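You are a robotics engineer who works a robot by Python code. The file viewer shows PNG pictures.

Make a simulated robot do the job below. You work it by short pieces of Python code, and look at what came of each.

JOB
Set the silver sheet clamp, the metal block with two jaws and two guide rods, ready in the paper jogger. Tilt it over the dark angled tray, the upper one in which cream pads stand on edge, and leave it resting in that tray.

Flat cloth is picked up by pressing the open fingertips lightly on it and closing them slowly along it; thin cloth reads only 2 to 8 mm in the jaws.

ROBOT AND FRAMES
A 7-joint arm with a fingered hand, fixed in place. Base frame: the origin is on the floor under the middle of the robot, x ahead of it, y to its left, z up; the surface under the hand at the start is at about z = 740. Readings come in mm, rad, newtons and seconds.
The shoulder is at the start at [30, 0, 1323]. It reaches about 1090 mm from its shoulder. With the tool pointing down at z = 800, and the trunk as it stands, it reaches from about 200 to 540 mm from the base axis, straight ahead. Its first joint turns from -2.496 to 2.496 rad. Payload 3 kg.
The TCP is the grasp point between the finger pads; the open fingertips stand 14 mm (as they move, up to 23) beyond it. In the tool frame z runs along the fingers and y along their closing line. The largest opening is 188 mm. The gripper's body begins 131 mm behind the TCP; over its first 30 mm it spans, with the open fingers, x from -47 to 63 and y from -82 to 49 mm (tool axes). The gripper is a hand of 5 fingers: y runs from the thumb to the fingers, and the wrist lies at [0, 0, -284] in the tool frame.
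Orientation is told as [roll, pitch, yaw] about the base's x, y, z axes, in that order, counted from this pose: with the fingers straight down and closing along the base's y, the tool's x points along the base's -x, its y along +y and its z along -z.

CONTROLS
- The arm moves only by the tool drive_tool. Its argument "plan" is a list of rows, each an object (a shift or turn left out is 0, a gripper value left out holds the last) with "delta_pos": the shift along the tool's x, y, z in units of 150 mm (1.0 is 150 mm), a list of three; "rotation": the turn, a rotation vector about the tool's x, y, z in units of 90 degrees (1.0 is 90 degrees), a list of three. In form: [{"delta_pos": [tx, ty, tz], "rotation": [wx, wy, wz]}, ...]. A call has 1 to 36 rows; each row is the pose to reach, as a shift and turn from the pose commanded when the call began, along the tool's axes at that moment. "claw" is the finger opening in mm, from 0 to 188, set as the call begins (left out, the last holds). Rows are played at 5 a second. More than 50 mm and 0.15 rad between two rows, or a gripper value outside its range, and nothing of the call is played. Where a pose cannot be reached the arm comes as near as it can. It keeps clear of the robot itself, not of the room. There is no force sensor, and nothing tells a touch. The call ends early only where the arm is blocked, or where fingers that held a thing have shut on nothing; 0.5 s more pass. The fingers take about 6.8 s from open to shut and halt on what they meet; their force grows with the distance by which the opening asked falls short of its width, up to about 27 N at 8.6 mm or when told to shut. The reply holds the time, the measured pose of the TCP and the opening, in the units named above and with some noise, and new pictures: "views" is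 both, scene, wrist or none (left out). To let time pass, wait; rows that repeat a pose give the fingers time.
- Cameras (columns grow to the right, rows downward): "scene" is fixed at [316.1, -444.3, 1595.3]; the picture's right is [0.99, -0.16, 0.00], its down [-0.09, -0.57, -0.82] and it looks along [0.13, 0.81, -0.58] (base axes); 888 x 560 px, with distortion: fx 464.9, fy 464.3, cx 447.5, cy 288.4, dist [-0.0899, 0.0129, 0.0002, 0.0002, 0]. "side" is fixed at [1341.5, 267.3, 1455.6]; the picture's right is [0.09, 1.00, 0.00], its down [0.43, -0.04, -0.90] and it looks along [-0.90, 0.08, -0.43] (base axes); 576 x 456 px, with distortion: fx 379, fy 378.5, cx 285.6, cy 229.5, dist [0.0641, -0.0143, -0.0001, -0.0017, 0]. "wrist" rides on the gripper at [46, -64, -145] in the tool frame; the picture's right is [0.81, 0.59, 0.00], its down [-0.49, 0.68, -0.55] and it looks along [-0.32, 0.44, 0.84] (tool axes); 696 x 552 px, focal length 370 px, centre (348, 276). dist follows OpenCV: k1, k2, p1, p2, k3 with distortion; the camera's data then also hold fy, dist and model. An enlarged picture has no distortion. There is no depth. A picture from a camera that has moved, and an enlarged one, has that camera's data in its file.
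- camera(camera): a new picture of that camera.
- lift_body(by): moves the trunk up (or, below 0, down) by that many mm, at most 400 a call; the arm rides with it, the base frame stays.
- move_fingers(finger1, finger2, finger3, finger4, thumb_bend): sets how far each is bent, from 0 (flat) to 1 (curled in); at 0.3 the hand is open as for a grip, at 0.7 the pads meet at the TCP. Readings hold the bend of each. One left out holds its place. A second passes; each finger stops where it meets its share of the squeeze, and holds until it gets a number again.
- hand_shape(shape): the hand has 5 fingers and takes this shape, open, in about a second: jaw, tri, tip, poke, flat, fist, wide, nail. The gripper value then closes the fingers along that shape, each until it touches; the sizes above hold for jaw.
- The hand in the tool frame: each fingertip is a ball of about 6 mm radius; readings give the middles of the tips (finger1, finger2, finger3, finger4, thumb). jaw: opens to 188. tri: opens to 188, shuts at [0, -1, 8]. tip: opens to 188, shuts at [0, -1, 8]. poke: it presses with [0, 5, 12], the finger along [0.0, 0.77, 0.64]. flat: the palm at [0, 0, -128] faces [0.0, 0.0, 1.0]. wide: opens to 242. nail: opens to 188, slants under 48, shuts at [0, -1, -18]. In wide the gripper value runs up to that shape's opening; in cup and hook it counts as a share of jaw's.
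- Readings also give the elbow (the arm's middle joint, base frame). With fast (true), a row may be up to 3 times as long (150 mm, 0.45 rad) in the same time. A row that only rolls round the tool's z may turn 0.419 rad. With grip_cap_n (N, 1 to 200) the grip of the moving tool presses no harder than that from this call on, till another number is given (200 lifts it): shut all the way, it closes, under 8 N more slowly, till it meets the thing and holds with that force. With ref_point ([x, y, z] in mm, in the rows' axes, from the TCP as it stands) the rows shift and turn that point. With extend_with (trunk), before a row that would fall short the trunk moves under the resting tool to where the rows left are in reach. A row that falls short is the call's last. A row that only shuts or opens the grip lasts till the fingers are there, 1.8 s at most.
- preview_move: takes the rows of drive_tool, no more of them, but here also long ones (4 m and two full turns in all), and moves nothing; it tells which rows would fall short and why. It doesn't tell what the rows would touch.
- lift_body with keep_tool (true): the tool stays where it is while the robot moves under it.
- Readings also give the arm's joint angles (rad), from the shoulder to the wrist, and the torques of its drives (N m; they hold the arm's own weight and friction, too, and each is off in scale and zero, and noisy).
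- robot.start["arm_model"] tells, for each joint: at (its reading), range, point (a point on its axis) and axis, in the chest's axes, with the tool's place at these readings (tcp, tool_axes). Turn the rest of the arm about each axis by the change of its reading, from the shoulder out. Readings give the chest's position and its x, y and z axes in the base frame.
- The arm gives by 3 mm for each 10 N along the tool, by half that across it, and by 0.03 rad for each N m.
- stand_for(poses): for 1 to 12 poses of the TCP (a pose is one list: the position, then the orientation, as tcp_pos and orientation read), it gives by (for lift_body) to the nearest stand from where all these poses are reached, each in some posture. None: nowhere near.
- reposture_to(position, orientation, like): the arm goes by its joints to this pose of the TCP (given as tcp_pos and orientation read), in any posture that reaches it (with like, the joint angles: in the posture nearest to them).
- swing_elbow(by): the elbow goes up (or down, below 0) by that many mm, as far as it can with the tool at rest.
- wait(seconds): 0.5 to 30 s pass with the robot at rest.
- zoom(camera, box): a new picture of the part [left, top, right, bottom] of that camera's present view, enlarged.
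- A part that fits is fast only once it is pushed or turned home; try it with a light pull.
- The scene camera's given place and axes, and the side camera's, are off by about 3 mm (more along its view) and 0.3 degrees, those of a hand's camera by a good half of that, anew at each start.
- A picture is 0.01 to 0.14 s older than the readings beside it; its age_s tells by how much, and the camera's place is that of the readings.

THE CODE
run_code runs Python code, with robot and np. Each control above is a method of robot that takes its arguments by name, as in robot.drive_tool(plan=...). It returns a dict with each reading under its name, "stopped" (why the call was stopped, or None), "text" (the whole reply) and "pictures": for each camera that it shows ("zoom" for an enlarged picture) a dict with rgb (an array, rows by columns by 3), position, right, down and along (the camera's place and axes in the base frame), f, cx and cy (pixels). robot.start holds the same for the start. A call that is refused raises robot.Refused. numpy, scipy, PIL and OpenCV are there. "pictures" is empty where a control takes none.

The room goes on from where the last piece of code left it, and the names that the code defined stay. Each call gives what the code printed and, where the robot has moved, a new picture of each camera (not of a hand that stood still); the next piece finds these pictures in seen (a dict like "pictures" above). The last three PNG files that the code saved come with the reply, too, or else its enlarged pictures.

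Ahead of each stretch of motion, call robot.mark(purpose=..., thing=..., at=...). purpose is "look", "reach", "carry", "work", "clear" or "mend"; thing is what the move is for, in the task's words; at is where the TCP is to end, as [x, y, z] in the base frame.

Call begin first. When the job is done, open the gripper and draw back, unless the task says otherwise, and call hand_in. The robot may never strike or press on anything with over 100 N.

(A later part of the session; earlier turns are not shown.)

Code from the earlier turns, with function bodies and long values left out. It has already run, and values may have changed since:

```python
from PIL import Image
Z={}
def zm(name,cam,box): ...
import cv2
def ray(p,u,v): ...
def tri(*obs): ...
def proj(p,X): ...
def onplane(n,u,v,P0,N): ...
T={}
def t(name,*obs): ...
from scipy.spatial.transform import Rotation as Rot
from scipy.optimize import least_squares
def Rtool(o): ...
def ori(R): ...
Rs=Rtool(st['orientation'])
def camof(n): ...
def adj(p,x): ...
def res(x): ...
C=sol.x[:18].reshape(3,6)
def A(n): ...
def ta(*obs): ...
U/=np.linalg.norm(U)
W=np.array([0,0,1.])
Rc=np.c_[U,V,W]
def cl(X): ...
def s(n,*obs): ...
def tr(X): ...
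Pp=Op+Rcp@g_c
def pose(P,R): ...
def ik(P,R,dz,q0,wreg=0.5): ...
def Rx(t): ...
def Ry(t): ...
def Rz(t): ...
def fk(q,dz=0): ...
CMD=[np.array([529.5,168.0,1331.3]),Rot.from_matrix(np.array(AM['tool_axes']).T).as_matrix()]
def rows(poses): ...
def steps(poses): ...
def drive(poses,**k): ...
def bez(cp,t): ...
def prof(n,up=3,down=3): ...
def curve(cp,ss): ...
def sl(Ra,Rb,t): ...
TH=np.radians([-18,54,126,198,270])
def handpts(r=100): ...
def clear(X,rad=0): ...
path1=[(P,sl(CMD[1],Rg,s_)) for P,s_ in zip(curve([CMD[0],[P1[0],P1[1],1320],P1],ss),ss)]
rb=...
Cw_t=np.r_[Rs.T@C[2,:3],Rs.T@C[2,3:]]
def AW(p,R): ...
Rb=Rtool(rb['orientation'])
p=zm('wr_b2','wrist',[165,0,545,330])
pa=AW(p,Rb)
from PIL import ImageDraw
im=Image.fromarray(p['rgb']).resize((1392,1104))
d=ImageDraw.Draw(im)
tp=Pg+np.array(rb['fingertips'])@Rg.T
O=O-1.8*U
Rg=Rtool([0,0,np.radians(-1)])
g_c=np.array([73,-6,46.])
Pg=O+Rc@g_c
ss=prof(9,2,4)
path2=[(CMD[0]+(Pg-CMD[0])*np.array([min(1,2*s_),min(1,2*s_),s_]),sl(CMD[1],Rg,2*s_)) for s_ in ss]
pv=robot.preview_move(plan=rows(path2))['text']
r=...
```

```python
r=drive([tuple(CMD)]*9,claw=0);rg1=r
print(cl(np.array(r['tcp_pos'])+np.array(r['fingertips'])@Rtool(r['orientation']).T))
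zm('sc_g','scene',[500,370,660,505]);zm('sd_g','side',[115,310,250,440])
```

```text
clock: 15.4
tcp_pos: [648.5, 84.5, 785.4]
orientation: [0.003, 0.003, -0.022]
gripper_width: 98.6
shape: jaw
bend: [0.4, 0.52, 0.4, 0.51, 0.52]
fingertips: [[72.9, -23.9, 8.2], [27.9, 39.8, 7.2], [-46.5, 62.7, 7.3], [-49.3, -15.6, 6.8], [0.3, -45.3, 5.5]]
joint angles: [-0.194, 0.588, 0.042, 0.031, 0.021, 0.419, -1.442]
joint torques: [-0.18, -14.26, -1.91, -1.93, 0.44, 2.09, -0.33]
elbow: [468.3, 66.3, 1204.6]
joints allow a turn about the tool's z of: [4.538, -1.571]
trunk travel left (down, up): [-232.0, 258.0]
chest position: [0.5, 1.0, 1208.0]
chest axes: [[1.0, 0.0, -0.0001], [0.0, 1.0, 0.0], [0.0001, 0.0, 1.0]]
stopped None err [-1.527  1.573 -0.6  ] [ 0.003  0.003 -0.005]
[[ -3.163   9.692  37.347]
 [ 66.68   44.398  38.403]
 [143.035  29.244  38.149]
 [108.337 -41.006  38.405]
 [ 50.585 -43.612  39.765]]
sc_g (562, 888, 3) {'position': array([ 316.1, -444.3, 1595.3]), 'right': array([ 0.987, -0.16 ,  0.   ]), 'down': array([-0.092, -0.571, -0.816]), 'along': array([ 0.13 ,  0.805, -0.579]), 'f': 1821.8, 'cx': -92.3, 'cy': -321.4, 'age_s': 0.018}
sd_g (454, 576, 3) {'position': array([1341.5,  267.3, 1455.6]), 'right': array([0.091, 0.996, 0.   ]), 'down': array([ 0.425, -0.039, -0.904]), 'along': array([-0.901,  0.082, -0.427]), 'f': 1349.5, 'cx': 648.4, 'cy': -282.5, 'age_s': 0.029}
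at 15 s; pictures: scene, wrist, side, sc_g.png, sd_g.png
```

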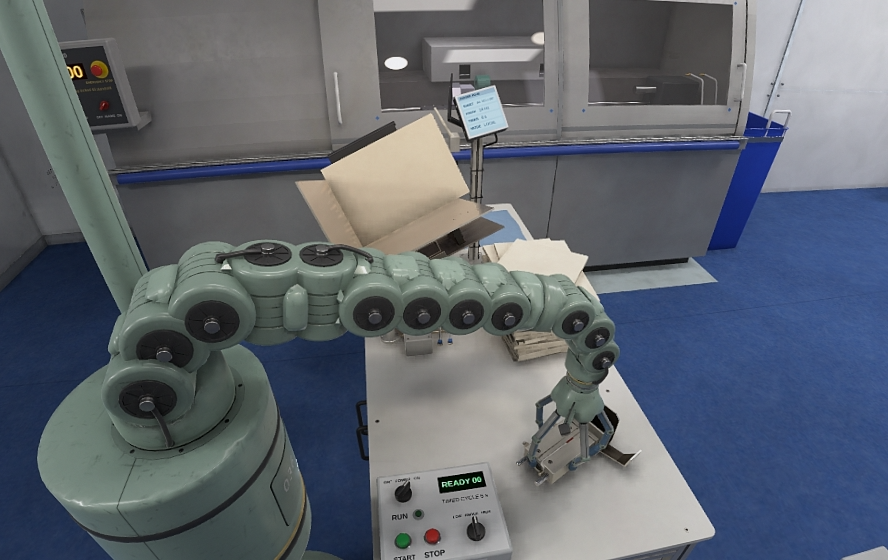

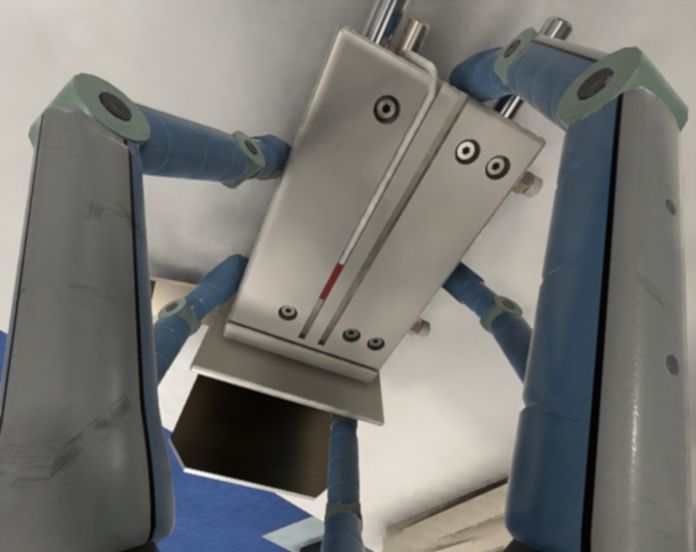

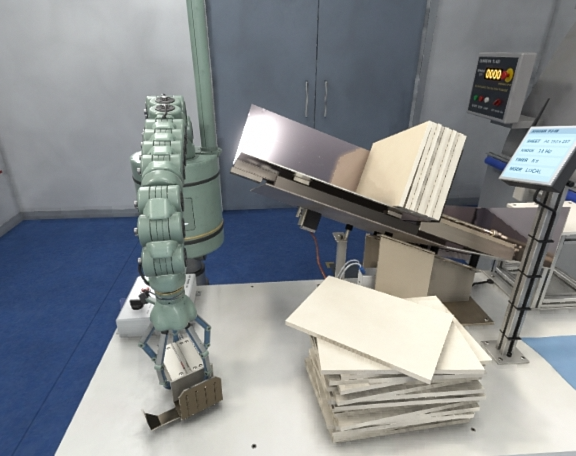

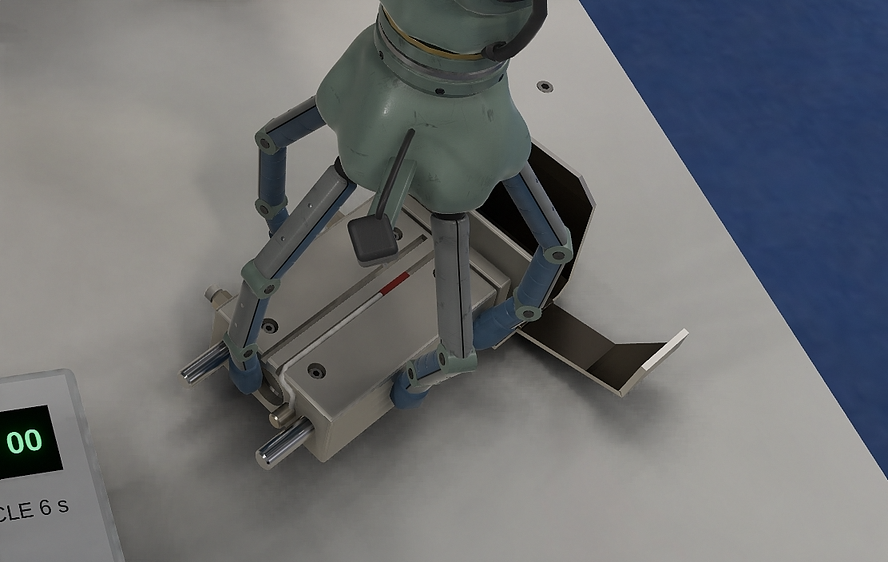

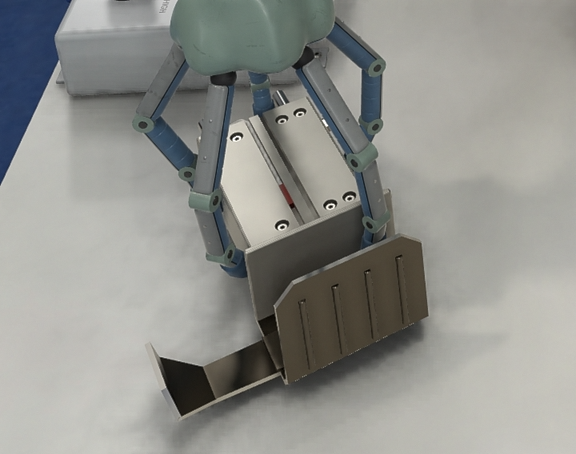

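```python
Z['wr_g1']=seen['wrist']
kn=[ta(('sc_g',266,141),('sd_g',374,68)),ta(('sc_g',456,361),('sd_g',142,123)),ta(('sc_g',265,208),('sd_g',373,126))]
for X,e in kn:print('knuckle',cl(X),e)
robot.mark(purpose='carry',thing='silver sheet clamp',at=[float(x) for x in Pp])
r=drive([(Pg+[0,0,h],Rg) for h in (4,12,24,38,48,52)],views='wrist');rl=r;Z['wr_l']=r['pictures']['wrist']
def track(na,nb,pts):
    ga=cv2.cvtColor(Z[na]['rgb'],cv2.COLOR_RGB2GRAY);gb=cv2.cvtColor(Z[nb]['rgb'],cv2.COLOR_RGB2GRAY)
    out=[]
    for u,v in pts:
        m=cv2.matchTemplate(gb[max(v-30,0):v+31,u-30:u+31],ga[v-11:v+12,u-11:u+12],cv2.TM_CCOEFF_NORMED);_,sc,_,l=cv2.minMaxLoc(m);out.append((l[0]-19,l[1]-19,round(sc,2)))
    return out
SP=[(386,108),(466,150),(497,166),(287,313),(351,335),(375,344)]
print(track('wr_g1','wr_l',SP))
zm('sc_g2','scene',[500,350,680,505]);zm('sd_g2','side',[105,290,250,440])
```

```text
knuckle [ 61.667  70.661 110.712] [0.7, 0.7]
knuckle [ 36.78  -74.591 114.305] [1.3, 1.3]
knuckle [62.406 64.785 63.136] [0.2, 0.2]
clock: 17.1
tcp_pos: [649.2, 83.1, 835.3]
orientation: [-0.002, 0.004, -0.017]
gripper_width: 94.2
shape: jaw
bend: [0.4, 0.5, 0.4, 0.56, 0.54]
fingertips: [[72.9, -23.9, 8.2], [31.7, 44.0, 8.3], [-44.8, 62.2, 7.4], [-37.5, -11.5, 6.3], [0.5, -39.8, 5.7]]
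joint angles: [-0.192, 0.536, 0.038, 0.07, 0.0, 0.419, -1.438]
joint torques: [0.73, -30.96, -0.64, -17.29, 0.37, -1.82, -0.27]
elbow: [472.0, 63.2, 1251.6]
joints allow a turn about the tool's z of: [4.538, -1.745]
trunk travel left (down, up): [-232.0, 258.0]
chest position: [0.3, 0.7, 1208.7]
chest axes: [[1.0, 0.0, -0.0006], [0.0, 1.0, -0.0001], [0.0006, 0.0001, 1.0]]
stopped None err [-0.827  0.173 -2.7  ] [-0.002  0.004  0.   ]
[(-7, 6, 0.76), (-6, -7, 0.93), (-5, -12, 0.93), (-16, 8, 0.54), (19, -11, 0.88), (-4, -19, 0.98)]
sc_g2 (562, 888, 3) {'position': array([ 316.1, -444.3, 1595.3]), 'right': array([ 0.987, -0.16 ,  0.   ]), 'down': array([-0.092, -0.571, -0.816]), 'along': array([ 0.13 ,  0.805, -0.579]), 'f': 1588.4, 'cx': -60.6, 'cy': -211.4, 'age_s': 0.03}
sd_g2 (454, 576, 3) {'position': array([1341.5,  267.3, 1455.6]), 'right': array([0.091, 0.996, 0.   ]), 'down': array([ 0.425, -0.039, -0.904]), 'along': array([-0.901,  0.082, -0.427]), 'f': 1169.3, 'cx': 615.3, 'cy': -184.1, 'age_s': 0.041}
at 17 s; pictures: scene, wrist, side, sc_g2.png, sd_g2.png
```

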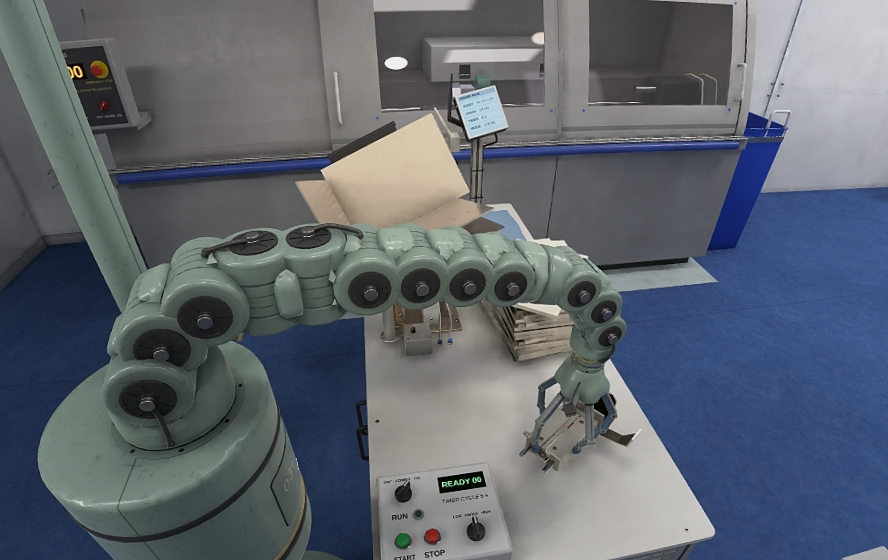

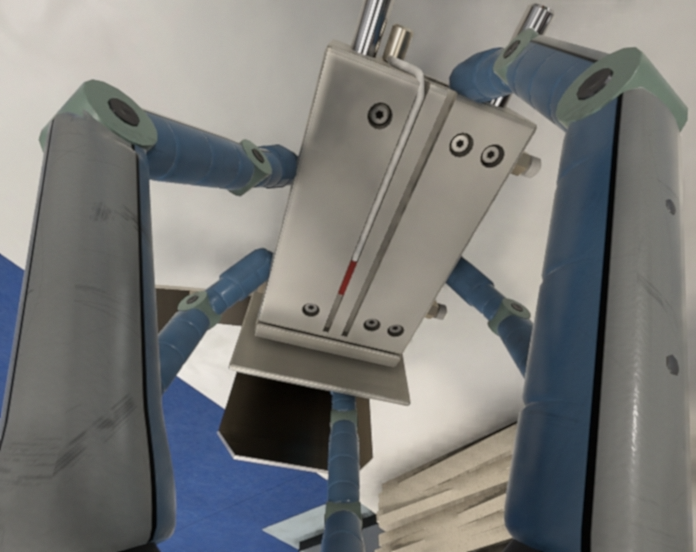

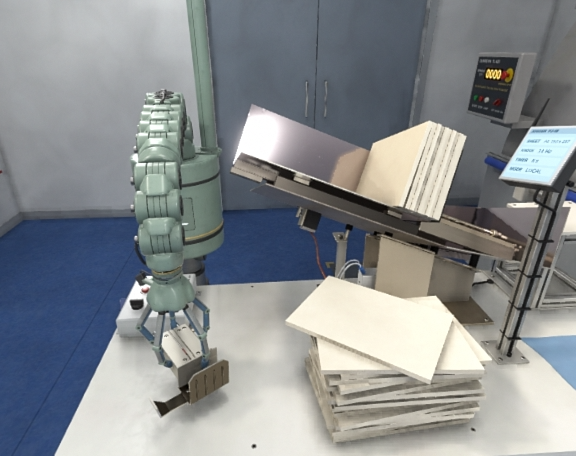

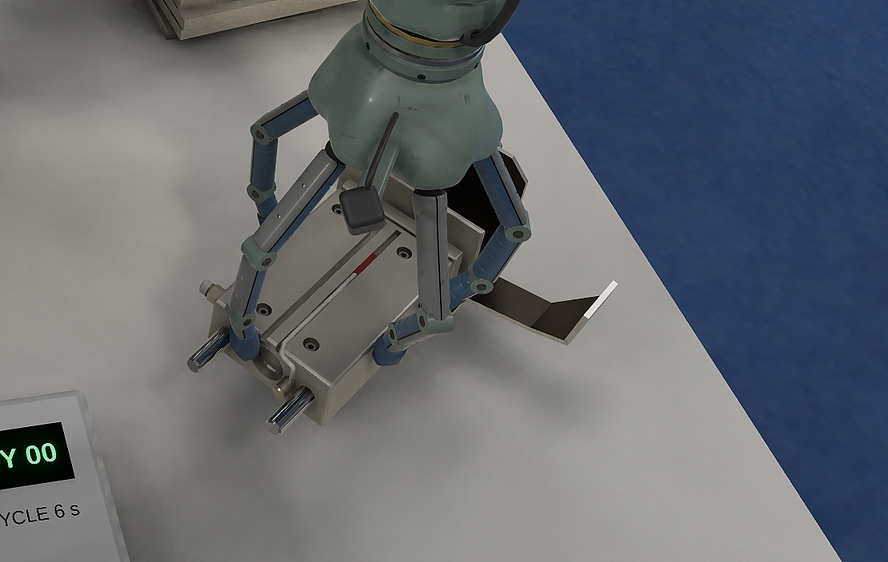

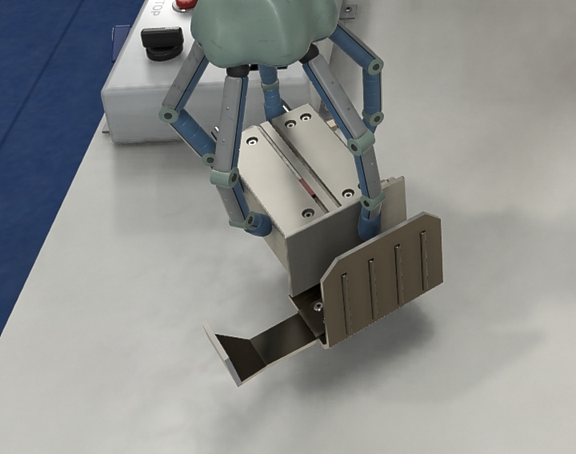

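```python
import time
Z['wr_l2']=seen['wrist']
SP2=[(379,115),(461,145),(491,155),(310,310),(371,324),(395,330)]
print(track('wr_l','wr_l2',SP2))
time.sleep(1.0)
r=robot.camera(camera='wrist');Z['wr_l3']=r['pictures']['wrist'];print(r['text'])
print(track('wr_l2','wr_l3',SP2))
MP={'s1':[14.1,-16,57.3],'s2':[14.1,16,57.3],'s3':[14.1,29,57.3],'s4':[108.1,-16,57.3],'s5':[108.1,16,57.3],'s6':[108.1,29,57.3],
    'j1r':[137.3,-46,78.2],'j1l':[137.3,46,78.2],'j2tl':[189.3,33,92.6],'j2tr':[189.3,-33,92.6],'j2r':[189.5,-45,80.3],'j2l':[189.5,45,80.3],
    'tf':[185,-111.6,52],'trr':[149.2,-111.6,52],'rodr':[-32.4,-27,40],'rodl':[-32.4,27,40]}
def fitpose(obs,R_init,O_init):
    def f(x):
        R=Rot.from_rotvec(x[3:]).as_matrix()@R_init
        return np.concatenate([(proj(p,O_init+x[:3]+R@np.array(MP[k]))[0]-[u,v])*w for p,k,u,v,w in obs])
    s=least_squares(f,np.zeros(6),x_scale=[1,1,1,.01,.01,.01]);print('rms',np.sqrt(np.mean(s.fun**2)))
    return Rot.from_rotvec(s.x[3:]).as_matrix()@R_init,O_init+s.x[:3]
ks=['s1','s2','s3','s4','s5','s6']
def rep(r,R_,O_):
    Rh=Rtool(r['orientation']);Ph=np.array(r['tcp_pos'])
    print('rpy',Rot.from_matrix(R_).as_euler('xyz',degrees=True),'O',O_,'tcp in clamp',(Ph-O_)@R_)
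    print((Ph+np.array(r['fingertips'])@Rh.T-O_)@R_)
pw=AW(Z['wr_g1'],Rtool(rg1['orientation']))
R1,O1=fitpose([(pw,k,u,v,1) for k,(u,v) in zip(ks+['j1r','j1l','j2tr','j2tl'],SP+[(192,368),(384,424),(184,472),(313,498)])],Rc,O);rep(rg1,R1,O1)
pw=AW(Z['wr_l'],Rtool(rl['orientation']))
ow=[(pw,k,u,v,1) for k,(u,v) in zip(ks+['j1r','j1l','j2tr','j2tl'],SP2+[(230,366),(410,405),(234,458),(360,473)])]
R2,O2=fitpose(ow,Rc,O+[0,0,50]);rep(rl,R2,O2)
pc,pd=A('sc_g2'),A('sd_g2')
oe=[(pc,'s1',311,344,1),(pc,'s2',264,309,1),(pc,'s4',404,252,1),(pc,'tf',616,285,1),(pc,'rodr',274,429,1),(pc,'rodl',193,365,1),(pd,'s1',252,141,1),(pd,'s2',290,124,1),(pd,'s3',306,117,1),(pd,'s4',308,212,1),(pd,'s5',348,193,1),(pd,'j1r',287,236,1),(pd,'j2tl',425,212,1),(pd,'j2tr',332,250,1),(pd,'j2l',441,220,1)]
R3,O3=fitpose(oe,Rc,O+[0,0,50]);rep(rl,R3,O3)
```

```text
[(0, 0, 1.0), (0, 0, 1.0), (0, 0, 1.0), (0, 0, 1.0), (0, 0, 1.0), (0, 0, 1.0)]
taken
[(0, 0, 1.0), (0, 0, 1.0), (0, 0, 1.0), (0, 0, 1.0), (0, 0, 1.0), (0, 0, 1.0)]
rms 0.8996025793801479
rpy [-0.397 -0.151 27.689] O [582.11   53.838 741.075] tcp in clamp [73.151 -4.004 44.106]
[[ -2.239  10.456  36.351]
 [ 67.975  44.403  37.458]
 [144.162  28.434  36.892]
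 [108.714 -41.44   36.758]
 [ 50.941 -43.436  38.256]]
rms 1.6455065105635334
rpy [-1.403  3.185 35.124] O [583.424  48.263 784.375] tcp in clamp [ 70.899 -10.693  54.703]
[[ -1.572  13.236  43.381]
 [ 71.63   43.727  47.801]
 [144.026  13.258  51.642]
 [ 94.717 -41.94   48.824]
 [ 47.37  -42.374  46.988]]
rms 2.035544304435157
rpy [-1.082  1.997 34.523] O [585.317  51.647 781.634] tcp in clamp [ 68.546 -11.347  55.884]
[[ -4.4    11.722  45.909]
 [ 68.538  43.034  48.643]
 [141.328  13.378  51.179]
 [ 92.581 -42.369  49.704]
 [ 45.214 -43.329  48.844]]
at 17 s; pictures: none, as the robot has not moved
```

```python
O_old=O+1.8*U
X,e=ta(('sc_c2',434,339),('wr_clamp',291,390));print('tab screw',(X-O_old)@Rc,e)
for u,v in [(329,396),(364,412)]:print('screw',(onplane(A('wr_clamp'),u,v,[0,0,759],W)-O_old)@Rc)
for u,v in [(324,426),(332,385)]:print('rear corner',(onplane(pc,u,v,O3+R3@[0,-39,0],R3[:,1])-O3)@R3,(onplane(pc,u,v,O3,R3[:,0])-O3)@R3)
Rh=Rtool(rl['orientation']);Ph=np.array(rl['tcp_pos'])
Rcl=sl(R2,R3,.5);Ocl=O2*.7+O3*.3
Rrel=Rcl.T@Rh;g_now=(Ph-Ocl)@Rcl;print(g_now,np.degrees(ori(Rrel)))
# clamp level on the table, straight below
hd=np.radians(34.8);Rc2=Rz(hd);Pd=np.array([Pg[0],Pg[1],740.5+g_now[2]]);O_2=Pd-Rc2@g_now;Rd=Rc2@Rrel;print(Pd,ori(Rd),O_2)
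def tipsat(bends,z=[8.2,7.8,7.4,6.6,5.8]):
    rr=100.3-(np.array(bends)-.3)*238;return np.c_[rr*np.cos(TH),rr*np.sin(TH),z]
Rrel2=Ry(np.radians(-6.5))@Rtool([0,0,np.radians(-32.5)]);g2=np.array([76,-8.5,27.0])
for bb in ([.345,.455,.37,.47,.485],[.385,.50,.42,.53,.54]):print(g2+tipsat(bb)@Rrel2.T)
print(g_now+tipsat([.345,.455,.37,.47,.485])@Rrel.T)
Pg2=O_2+Rc2@g2;Rg2=Rc2@Rrel2;print(Pg2,ori(Rg2),ik(Pg2,Rg2,-200,np.array(rl['joint angles'])))
zm('sd_g3','side',[145,350,240,425]);zm('sc_g3','scene',[515,410,600,480])
```

```text
tab screw [167.97  -34.594  15.536] [0.0, 0.0]
screw [159.382 -11.233  19.   ]
screw [158.66   11.983  19.   ]
rear corner [  3.624 -39.     19.161] [  0.    -40.583  24.36 ]
rear corner [  1.309 -39.     57.04 ] [ -0.    -39.574  58.834]
[ 70.431 -10.664  54.768] [  2.41   -1.143 -35.846]
[650.027  82.927 795.268] [ 0.042 -0.02  -0.018] [586.106  51.488 740.5  ]
[[ -9.251  13.932   9.034]
 [ 73.037  54.792  18.812]
 [154.158  22.154  28.457]
 [114.565 -54.674  24.751]
 [ 46.617 -55.958  17.815]]
[[ -0.093  11.548  10.077]
 [ 73.686  44.102  18.886]
 [143.157  17.793  27.204]
 [105.541 -43.655  23.723]
 [ 53.605 -44.918  18.611]]
[[-14.467  16.972  43.713]
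 [ 70.524  52.904  48.389]
 [150.121  15.551  51.201]
 [106.016 -58.823  48.533]
 [ 37.782 -56.134  46.608]]
[653.365  87.882 767.5  ] [ 0.061 -0.096  0.037] (array([-0.169,  0.554,  0.041,  0.116,  0.08 ,  0.306, -1.568]), np.float64(0.001138211135908493), np.float64(0.0002960894119901031))
sd_g3 (454, 576, 3) {'position': array([1341.5,  267.3, 1455.6]), 'right': array([0.091, 0.996, 0.   ]), 'down': array([ 0.425, -0.039, -0.904]), 'along': array([-0.901,  0.082, -0.427]), 'f': 2330.6, 'cx': 850.5, 'cy': -730.3, 'age_s': 0.041}
sc_g3 (562, 888, 3) {'position': array([ 316.1, -444.3, 1595.3]), 'right': array([ 0.987, -0.16 ,  0.   ]), 'down': array([-0.092, -0.571, -0.816]), 'along': array([ 0.13 ,  0.805, -0.579]), 'f': 3531.6, 'cx': -408.6, 'cy': -932.6, 'age_s': 0.03}
at 17 s; pictures: sd_g3.png, sc_g3.png
```

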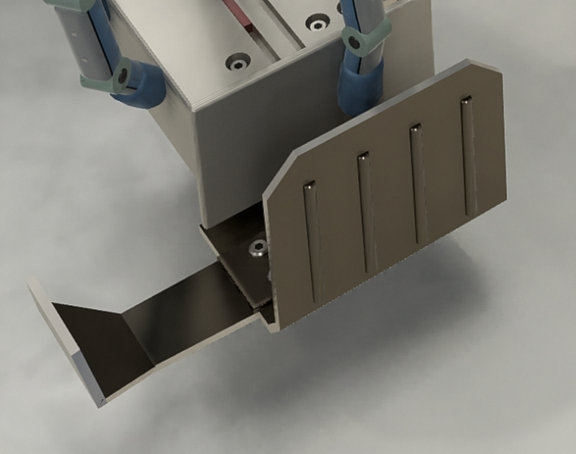

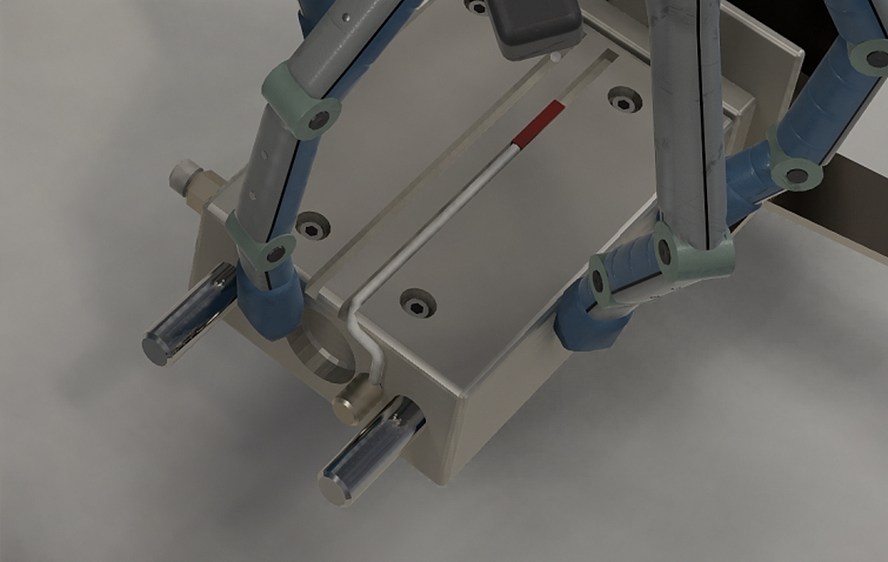

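```python
Rrel2=Ry(np.radians(-5.3))@Rtool([0,0,np.radians(-31.5)]);g2=np.array([77,-8.5,25.3])
Pg2=O_2+Rc2@g2;Rg2=Rc2@Rrel2
loose=[.345,.455,.375,.485,.495];print(g2+tipsat(loose)@Rrel2.T)
robot.mark(purpose='mend',thing='silver sheet clamp',at=[float(x) for x in Pg2])
P_,R_=CMD[0].copy(),CMD[1].copy()
r=drive([(P_+(Pd-P_)*s_,sl(R_,Rd,s_*1.3)) for s_ in (.12,.36,.62,.82,.94,1)],views='wrist');rd=r;Z['wr_d']=r['pictures']['wrist']
tk=track('wr_l','wr_d',SP2);print(tk)
if r['stopped'] is None and max(abs(t_[0])+abs(t_[1]) for t_ in tk)<10:
    r=robot.move_fingers(finger1=loose[0],finger2=loose[1],finger3=loose[2],finger4=loose[3],thumb_bend=loose[4]);print(r['text']);ro=r
    print((np.array(r['tcp_pos'])+np.array(r['fingertips'])@Rtool(r['orientation']).T-O_2)@Rc2)
    p=robot.camera(camera='wrist')['pictures']['wrist'];Z['wr_o']=p
    print(proj(AW(p,Rtool(r['orientation'])),[O_2+Rc2@np.array(MP[k]) for k in ks]))
```

```text
[[ -8.985  12.414   9.088]
 [ 72.767  54.715  17.074]
 [153.532  23.052  24.968]
 [113.998 -51.288  22.104]
 [ 49.499 -54.449  16.924]]
clock: 18.5
tcp_pos: [649.7, 83.4, 796.1]
orientation: [0.039, -0.02, -0.018]
gripper_width: 94.2
shape: jaw
bend: [0.4, 0.5, 0.4, 0.56, 0.54]
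fingertips: [[72.9, -23.9, 8.2], [31.7, 44.0, 8.3], [-44.8, 62.2, 7.4], [-37.5, -11.5, 6.3], [0.5, -39.8, 5.7]]
joint angles: [-0.166, 0.555, 0.037, 0.079, 0.047, 0.379, -1.477]
joint torques: [0.58, -27.17, 0.14, -18.27, 0.47, -1.88, -0.24]
elbow: [470.4, 51.7, 1224.5]
joints allow a turn about the tool's z of: [4.538, -1.571]
trunk travel left (down, up): [-232.0, 258.0]
chest position: [0.3, 0.8, 1208.7]
chest axes: [[1.0, 0.0, -0.0005], [0.0, 1.0, -0.0002], [0.0005, 0.0002, 1.0]]
stopped None err [-0.327  0.473  0.832] [-0.003  0.     0.   ]
[(0, 0, 0.97), (0, 0, 0.98), (0, 0, 0.99), (0, 0, 0.99), (0, 0, 1.0), (0, 0, 1.0)]
clock: 19.8
tcp_pos: [649.7, 84.5, 793.5]
orientation: [0.044, -0.023, -0.018]
gripper_width: 74.7
shape: fingers
bend: [0.34, 0.45, 0.37, 0.48, 0.46]
fingertips: [[86.0, -28.3, 8.7], [39.2, 53.1, 7.0], [-49.3, 68.2, 7.6], [-54.9, -18.4, 8.3], [0.3, -53.4, 6.1]]
joint angles: [-0.162, 0.555, 0.035, 0.079, 0.054, 0.377, -1.484]
joint torques: [0.46, -13.73, -0.33, -3.55, 0.28, 0.0, -0.24]
elbow: [470.1, 52.8, 1226.2]
trunk travel left (down, up): [-232.0, 258.0]
chest position: [-0.2, 0.2, 1207.9]
chest axes: [[1.0, 0.0, 0.0], [0.0, 1.0, 0.0], [0.0, 0.0, 1.0]]
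[[-14.787  18.4    41.088]
 [ 70.61   56.952  47.442]
 [151.187  17.41   49.542]
 [105.181 -56.046  45.164]
 [ 39.902 -52.158  44.552]]
[[373.406 117.311]
 [454.379 145.707]
 [485.252 156.533]
 [306.931 309.281]
 [367.752 323.666]
 [391.355 329.248]]
at 20 s; pictures: scene, wrist, side
```

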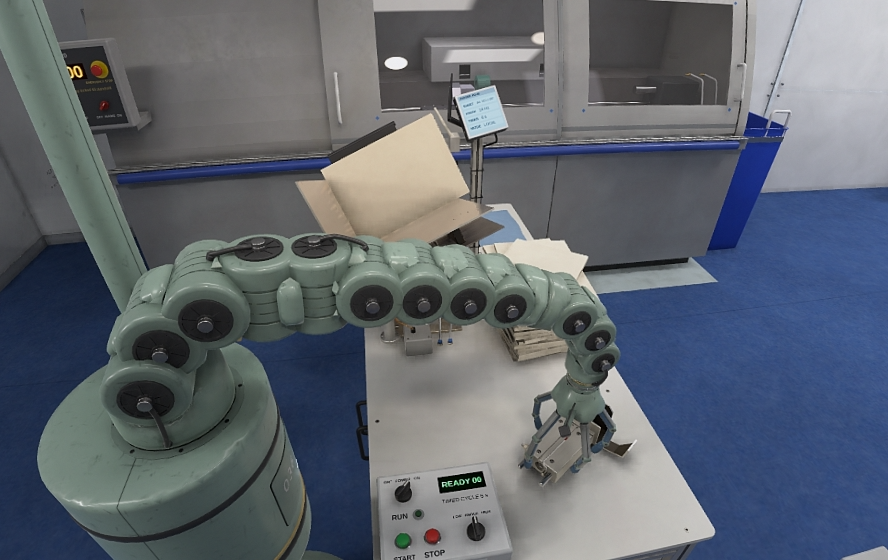

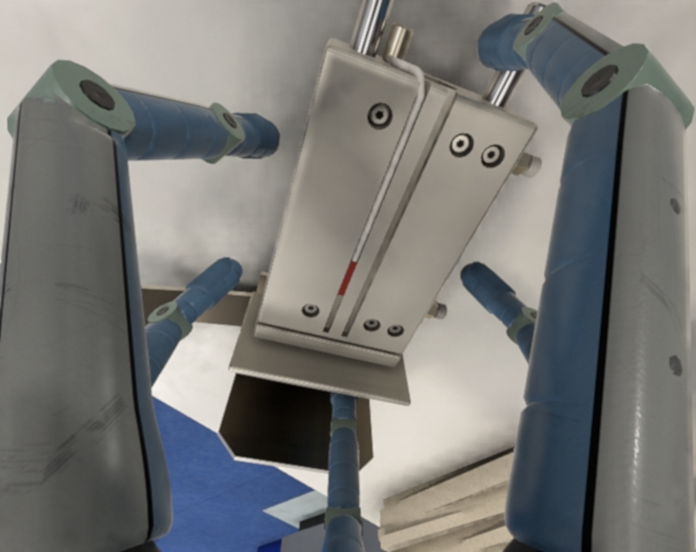

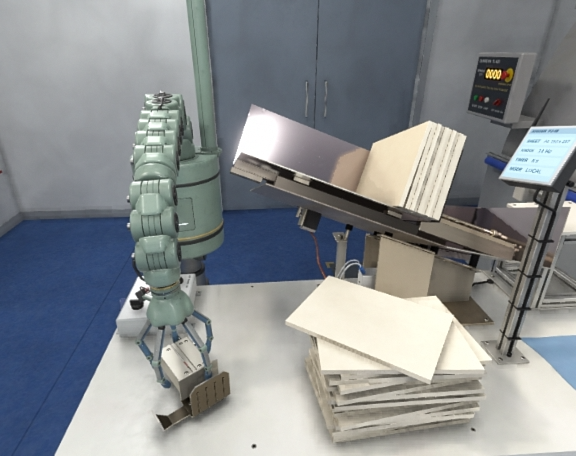

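```python
pw=AW(Z['wr_o'],Rtool(ro['orientation']))
Ob=[(pw,k,u,v,1) for k,(u,v) in zip(ks+['j1r','j1l','j2tr','j2tl'],SP2+[(230,366),(410,405),(234,458),(360,473)])]
def f(x):return np.concatenate([proj(p,x[:3]+Rz(x[3])@np.array(MP[k]))[0]-[u,v] for p,k,u,v,w in Ob])
s_=least_squares(f,np.r_[O_2,hd],x_scale=[1,1,1,.01]);print(s_.x,np.degrees(s_.x[3]),np.sqrt(np.mean(s_.fun**2)))
O_2=np.r_[s_.x[:2],740.3];Rc2=Rz(s_.x[3])
Pg2=O_2+Rc2@g2;Rg2=Rc2@Rrel2;print(Pg2)
P_,R_=CMD[0].copy(),CMD[1].copy()
r=drive([(P_+(Pg2-P_)*np.array([min(1,1.6*t_),min(1,1.6*t_),t_]),sl(R_,Rg2,t_*2)) for t_ in (.12,.35,.62,.85,.96,1)]);r2=r
print((np.array(r['tcp_pos'])+np.array(r['fingertips'])@Rtool(r['orientation']).T-O_2)@Rc2)
zm('sc_g','scene',[500,370,660,505]);zm('sd_g','side',[115,310,250,440])
```

```text
[584.189  51.875 741.36    0.611] 35.00672991680682 1.6569995207369803
[652.135  89.085 765.6  ]
clock: 21.3
tcp_pos: [650.0, 90.0, 764.7]
orientation: [0.043, -0.076, 0.059]
gripper_width: 75.5
shape: fingers
bend: [0.34, 0.45, 0.37, 0.48, 0.46]
fingertips: [[86.0, -28.3, 8.7], [39.2, 53.1, 7.0], [-49.3, 68.2, 7.6], [-54.9, -18.4, 8.3], [-0.4, -55.3, 7.3]]
joint angles: [-0.143, 0.564, 0.016, 0.101, 0.052, 0.323, -1.546]
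joint torques: [0.76, -14.92, -0.66, -1.28, 0.24, -0.53, -0.2]
elbow: [464.3, 55.6, 1203.8]
joints allow a turn about the tool's z of: [4.712, -1.571]
trunk travel left (down, up): [-232.0, 258.0]
chest position: [-0.4, 0.2, 1207.9]
chest axes: [[1.0, 0.0, 0.0001], [0.0, 1.0, 0.0], [-0.0001, 0.0, 1.0]]
stopped None err [-2.135  0.915 -0.9  ] [-0.006  0.003 -0.001]
[[-11.229  14.289   7.99 ]
 [ 70.776  59.211  16.726]
 [153.836  25.807  23.495]
 [113.523 -50.942  19.511]
 [ 47.935 -53.897  14.788]]
sc_g (562, 888, 3) {'position': array([ 316.1, -444.3, 1595.3]), 'right': array([ 0.987, -0.16 ,  0.   ]), 'down': array([-0.092, -0.571, -0.816]), 'along': array([ 0.13 ,  0.805, -0.579]), 'f': 1821.8, 'cx': -92.3, 'cy': -321.4, 'age_s': 0.034}
sd_g (454, 576, 3) {'position': array([1341.5,  267.3, 1455.6]), 'right': array([0.091, 0.996, 0.   ]), 'down': array([ 0.425, -0.039, -0.904]), 'along': array([-0.901,  0.082, -0.427]), 'f': 1349.5, 'cx': 648.4, 'cy': -282.5, 'age_s': 0.045}
at 21 s; pictures: scene, wrist, side, sc_g.png, sd_g.png
```

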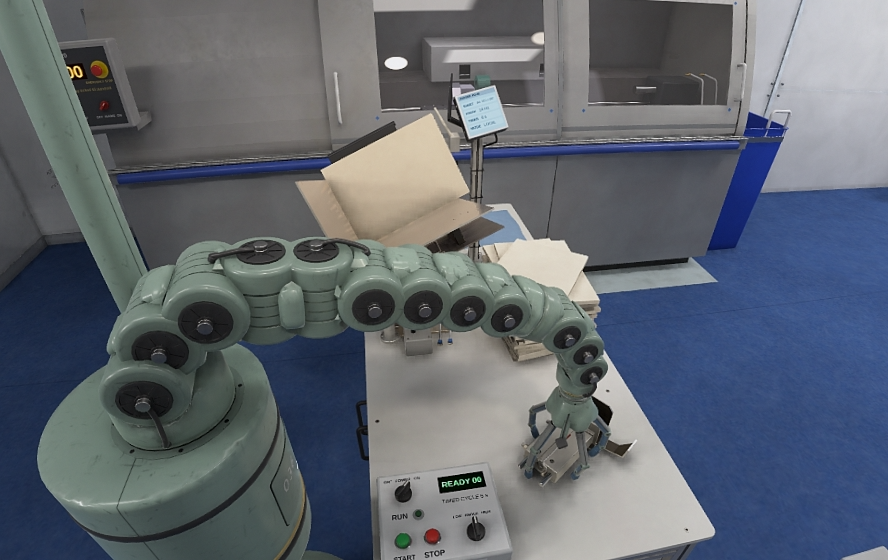

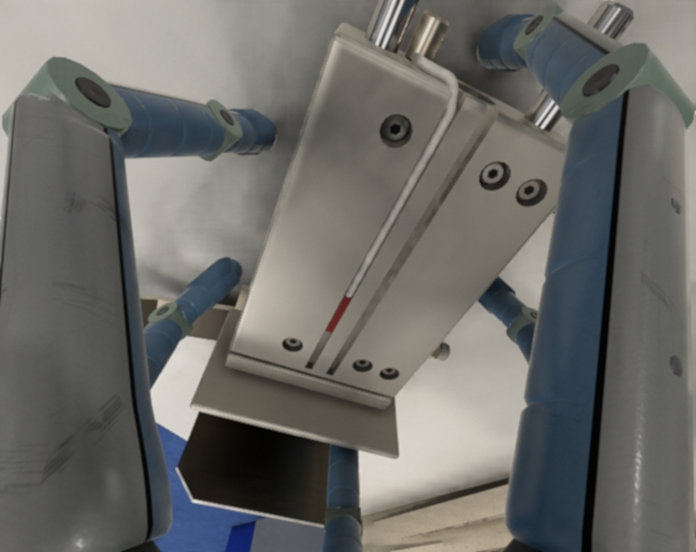

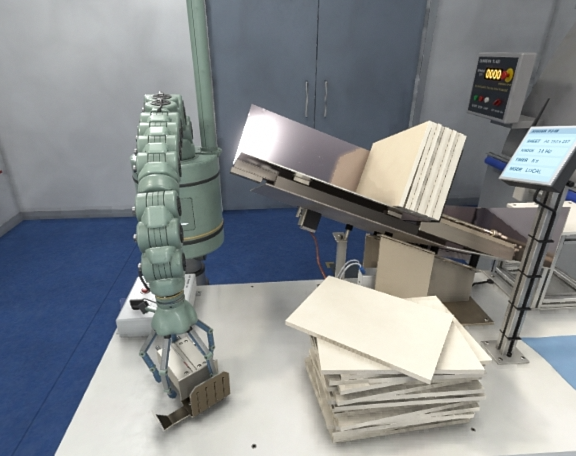

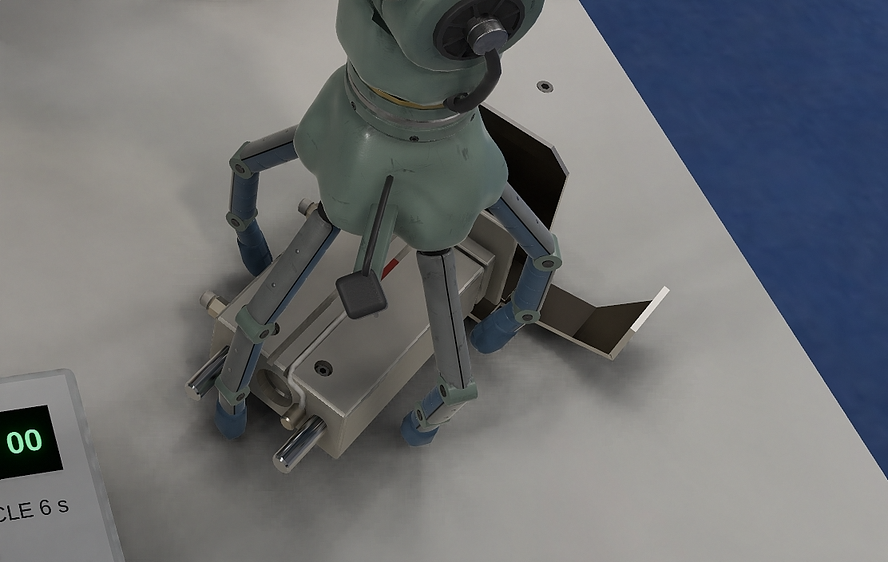

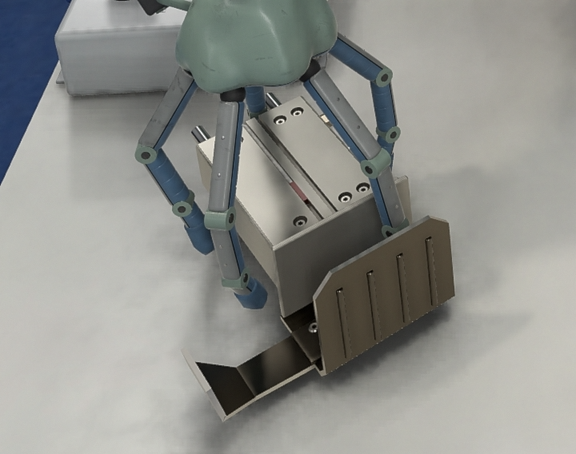

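```python
Z['wr_2']=seen['wrist']
r=robot.move_fingers(finger1=.44,finger2=.585,finger3=.475,finger4=.58,thumb_bend=.61);print(r['text']);r3=r
print((np.array(r['tcp_pos'])+np.array(r['fingertips'])@Rtool(r['orientation']).T-O_2)@Rc2)
zm('sc_g','scene',[500,370,660,505]);zm('sd_g','side',[115,310,250,440])
```

```text
clock: 22.4
tcp_pos: [651.7, 88.0, 763.9]
orientation: [0.044, -0.08, 0.055]
gripper_width: 60.2
shape: fingers
bend: [0.39, 0.5, 0.41, 0.55, 0.59]
fingertips: [[75.2, -23.8, 8.3], [31.3, 43.2, 9.6], [-44.6, 60.0, 7.5], [-39.5, -13.5, 8.9], [-0.2, -33.9, 8.6]]
joint angles: [-0.141, 0.564, 0.016, 0.101, 0.052, 0.321, -1.546]
joint torques: [-0.73, -15.6, -4.38, -3.12, 1.04, 1.95, -0.32]
elbow: [466.4, 56.0, 1207.3]
trunk travel left (down, up): [-232.0, 258.0]
chest position: [-0.0, 0.1, 1207.9]
chest axes: [[1.0, 0.0, -0.0002], [0.0, 1.0, 0.0001], [0.0002, -0.0001, 1.0]]
[[  0.63   10.143   8.281]
 [ 73.044  44.019  13.433]
 [145.922  18.386  22.326]
 [103.197 -41.443  17.302]
 [ 59.201 -38.115  13.565]]
sc_g (562, 888, 3) {'position': array([ 316.1, -444.3, 1595.3]), 'right': array([ 0.987, -0.16 ,  0.   ]), 'down': array([-0.092, -0.571, -0.816]), 'along': array([ 0.13 ,  0.805, -0.579]), 'f': 1821.8, 'cx': -92.3, 'cy': -321.4, 'age_s': 0.031}
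sd_g (454, 576, 3) {'position': array([1341.5,  267.3, 1455.6]), 'right': array([0.091, 0.996, 0.   ]), 'down': array([ 0.425, -0.039, -0.904]), 'along': array([-0.901,  0.082, -0.427]), 'f': 1349.5, 'cx': 648.4, 'cy': -282.5, 'age_s': 0.042}
at 22 s; pictures: scene, wrist, side, sc_g.png, sd_g.png
```

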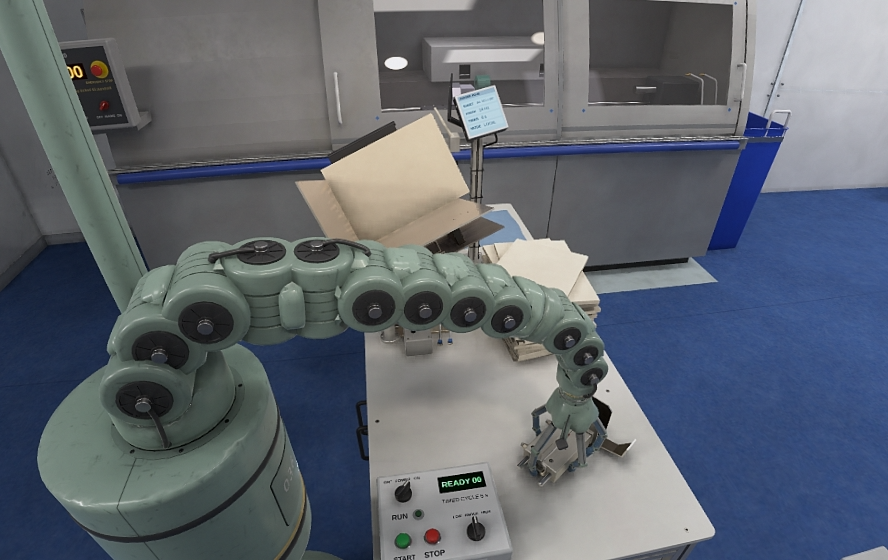

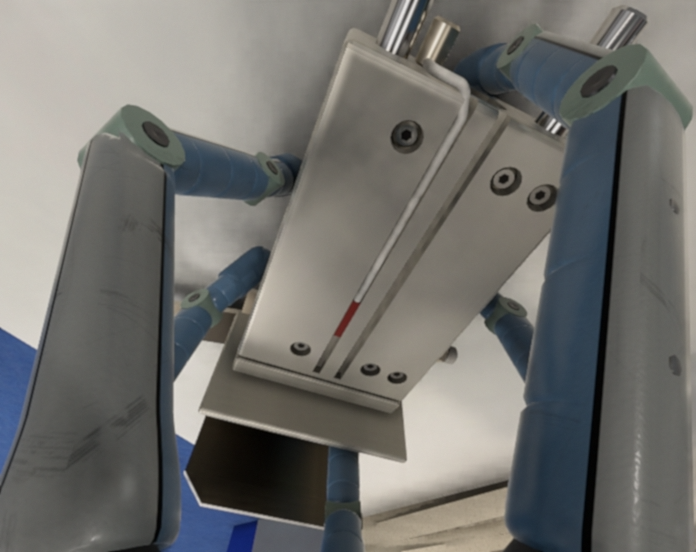

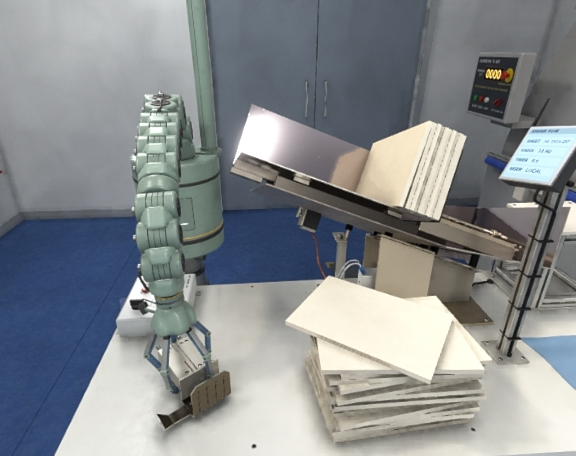

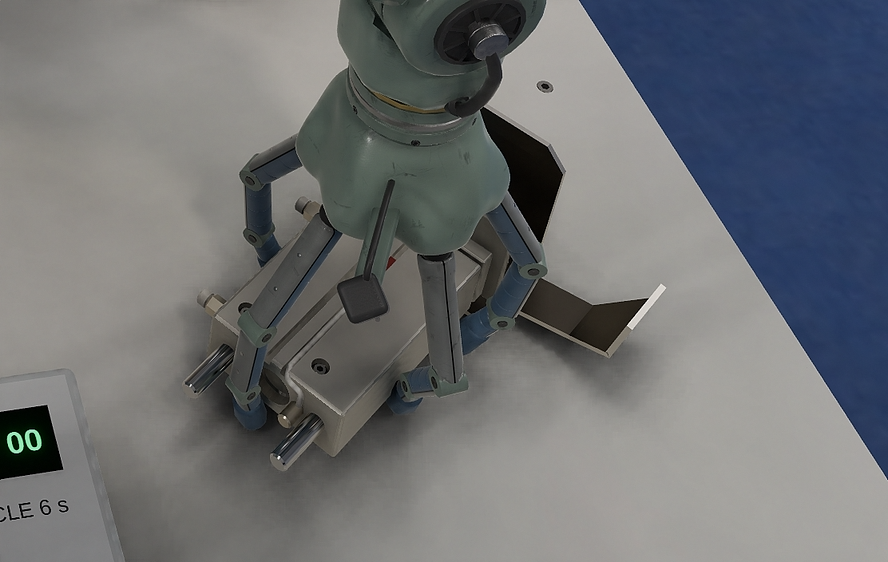

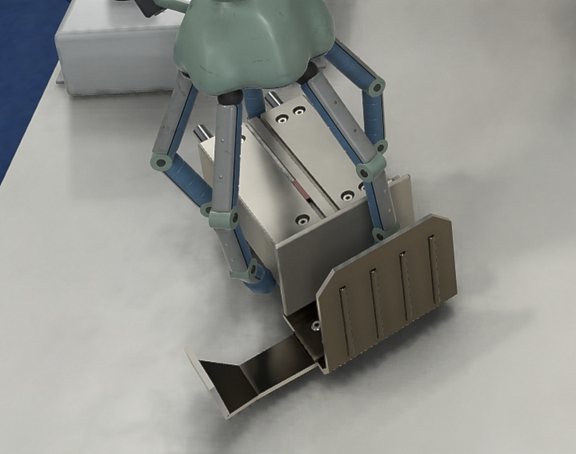

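```python
Z['wr_3']=seen['wrist']
SP3=[(406,135),(506,180),(542,196),(301,348),(370,369),(397,377)]
robot.mark(purpose='carry',thing='silver sheet clamp',at=[float(x) for x in Pp])
r=drive([(Pg2+[0,0,h],Rg2) for h in (4,12,24,38,48,52)],views='wrist');r4=r;Z['wr_4']=r['pictures']['wrist']
print(track('wr_3','wr_4',SP3))
zm('sc_g2','scene',[500,350,680,505]);zm('sd_g2','side',[105,290,250,440])
```

```text
clock: 24.1
tcp_pos: [653.8, 90.3, 816.3]
orientation: [0.044, -0.078, 0.055]
gripper_width: 59.2
shape: fingers
bend: [0.4, 0.48, 0.41, 0.57, 0.59]
fingertips: [[73.9, -24.0, 7.2], [32.8, 45.9, 8.7], [-44.3, 60.6, 9.2], [-33.9, -11.1, 10.1], [0.4, -31.7, 6.8]]
joint angles: [-0.194, 0.511, 0.052, 0.136, 0.045, 0.328, -1.562]
joint torques: [1.12, -31.19, -0.32, -17.36, 0.37, -2.79, -0.17]
elbow: [463.1, 58.9, 1256.8]
joints allow a turn about the tool's z of: [4.712, -1.571]
trunk travel left (down, up): [-232.0, 258.0]
chest position: [0.1, 0.5, 1207.3]
chest axes: [[1.0, -0.0004, -0.0005], [0.0004, 1.0, -0.0006], [0.0005, 0.0006, 1.0]]
stopped None err [ 1.665  1.215 -1.3  ] [-0.004  0.001 -0.005]
[(2, 9, 0.92), (3, 6, 0.96), (3, 6, 0.77), (9, -1, 0.97), (7, -2, 0.98), (7, -2, 0.99)]
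sc_g2 (562, 888, 3) {'position': array([ 316.1, -444.3, 1595.3]), 'right': array([ 0.987, -0.16 ,  0.   ]), 'down': array([-0.092, -0.571, -0.816]), 'along': array([ 0.13 ,  0.805, -0.579]), 'f': 1588.4, 'cx': -60.6, 'cy': -211.4, 'age_s': 0.026}
sd_g2 (454, 576, 3) {'position': array([1341.5,  267.3, 1455.6]), 'right': array([0.091, 0.996, 0.   ]), 'down': array([ 0.425, -0.039, -0.904]), 'along': array([-0.901,  0.082, -0.427]), 'f': 1169.3, 'cx': 615.3, 'cy': -184.1, 'age_s': 0.037}
at 24 s; pictures: scene, wrist, side, sc_g2.png, sd_g2.png
```

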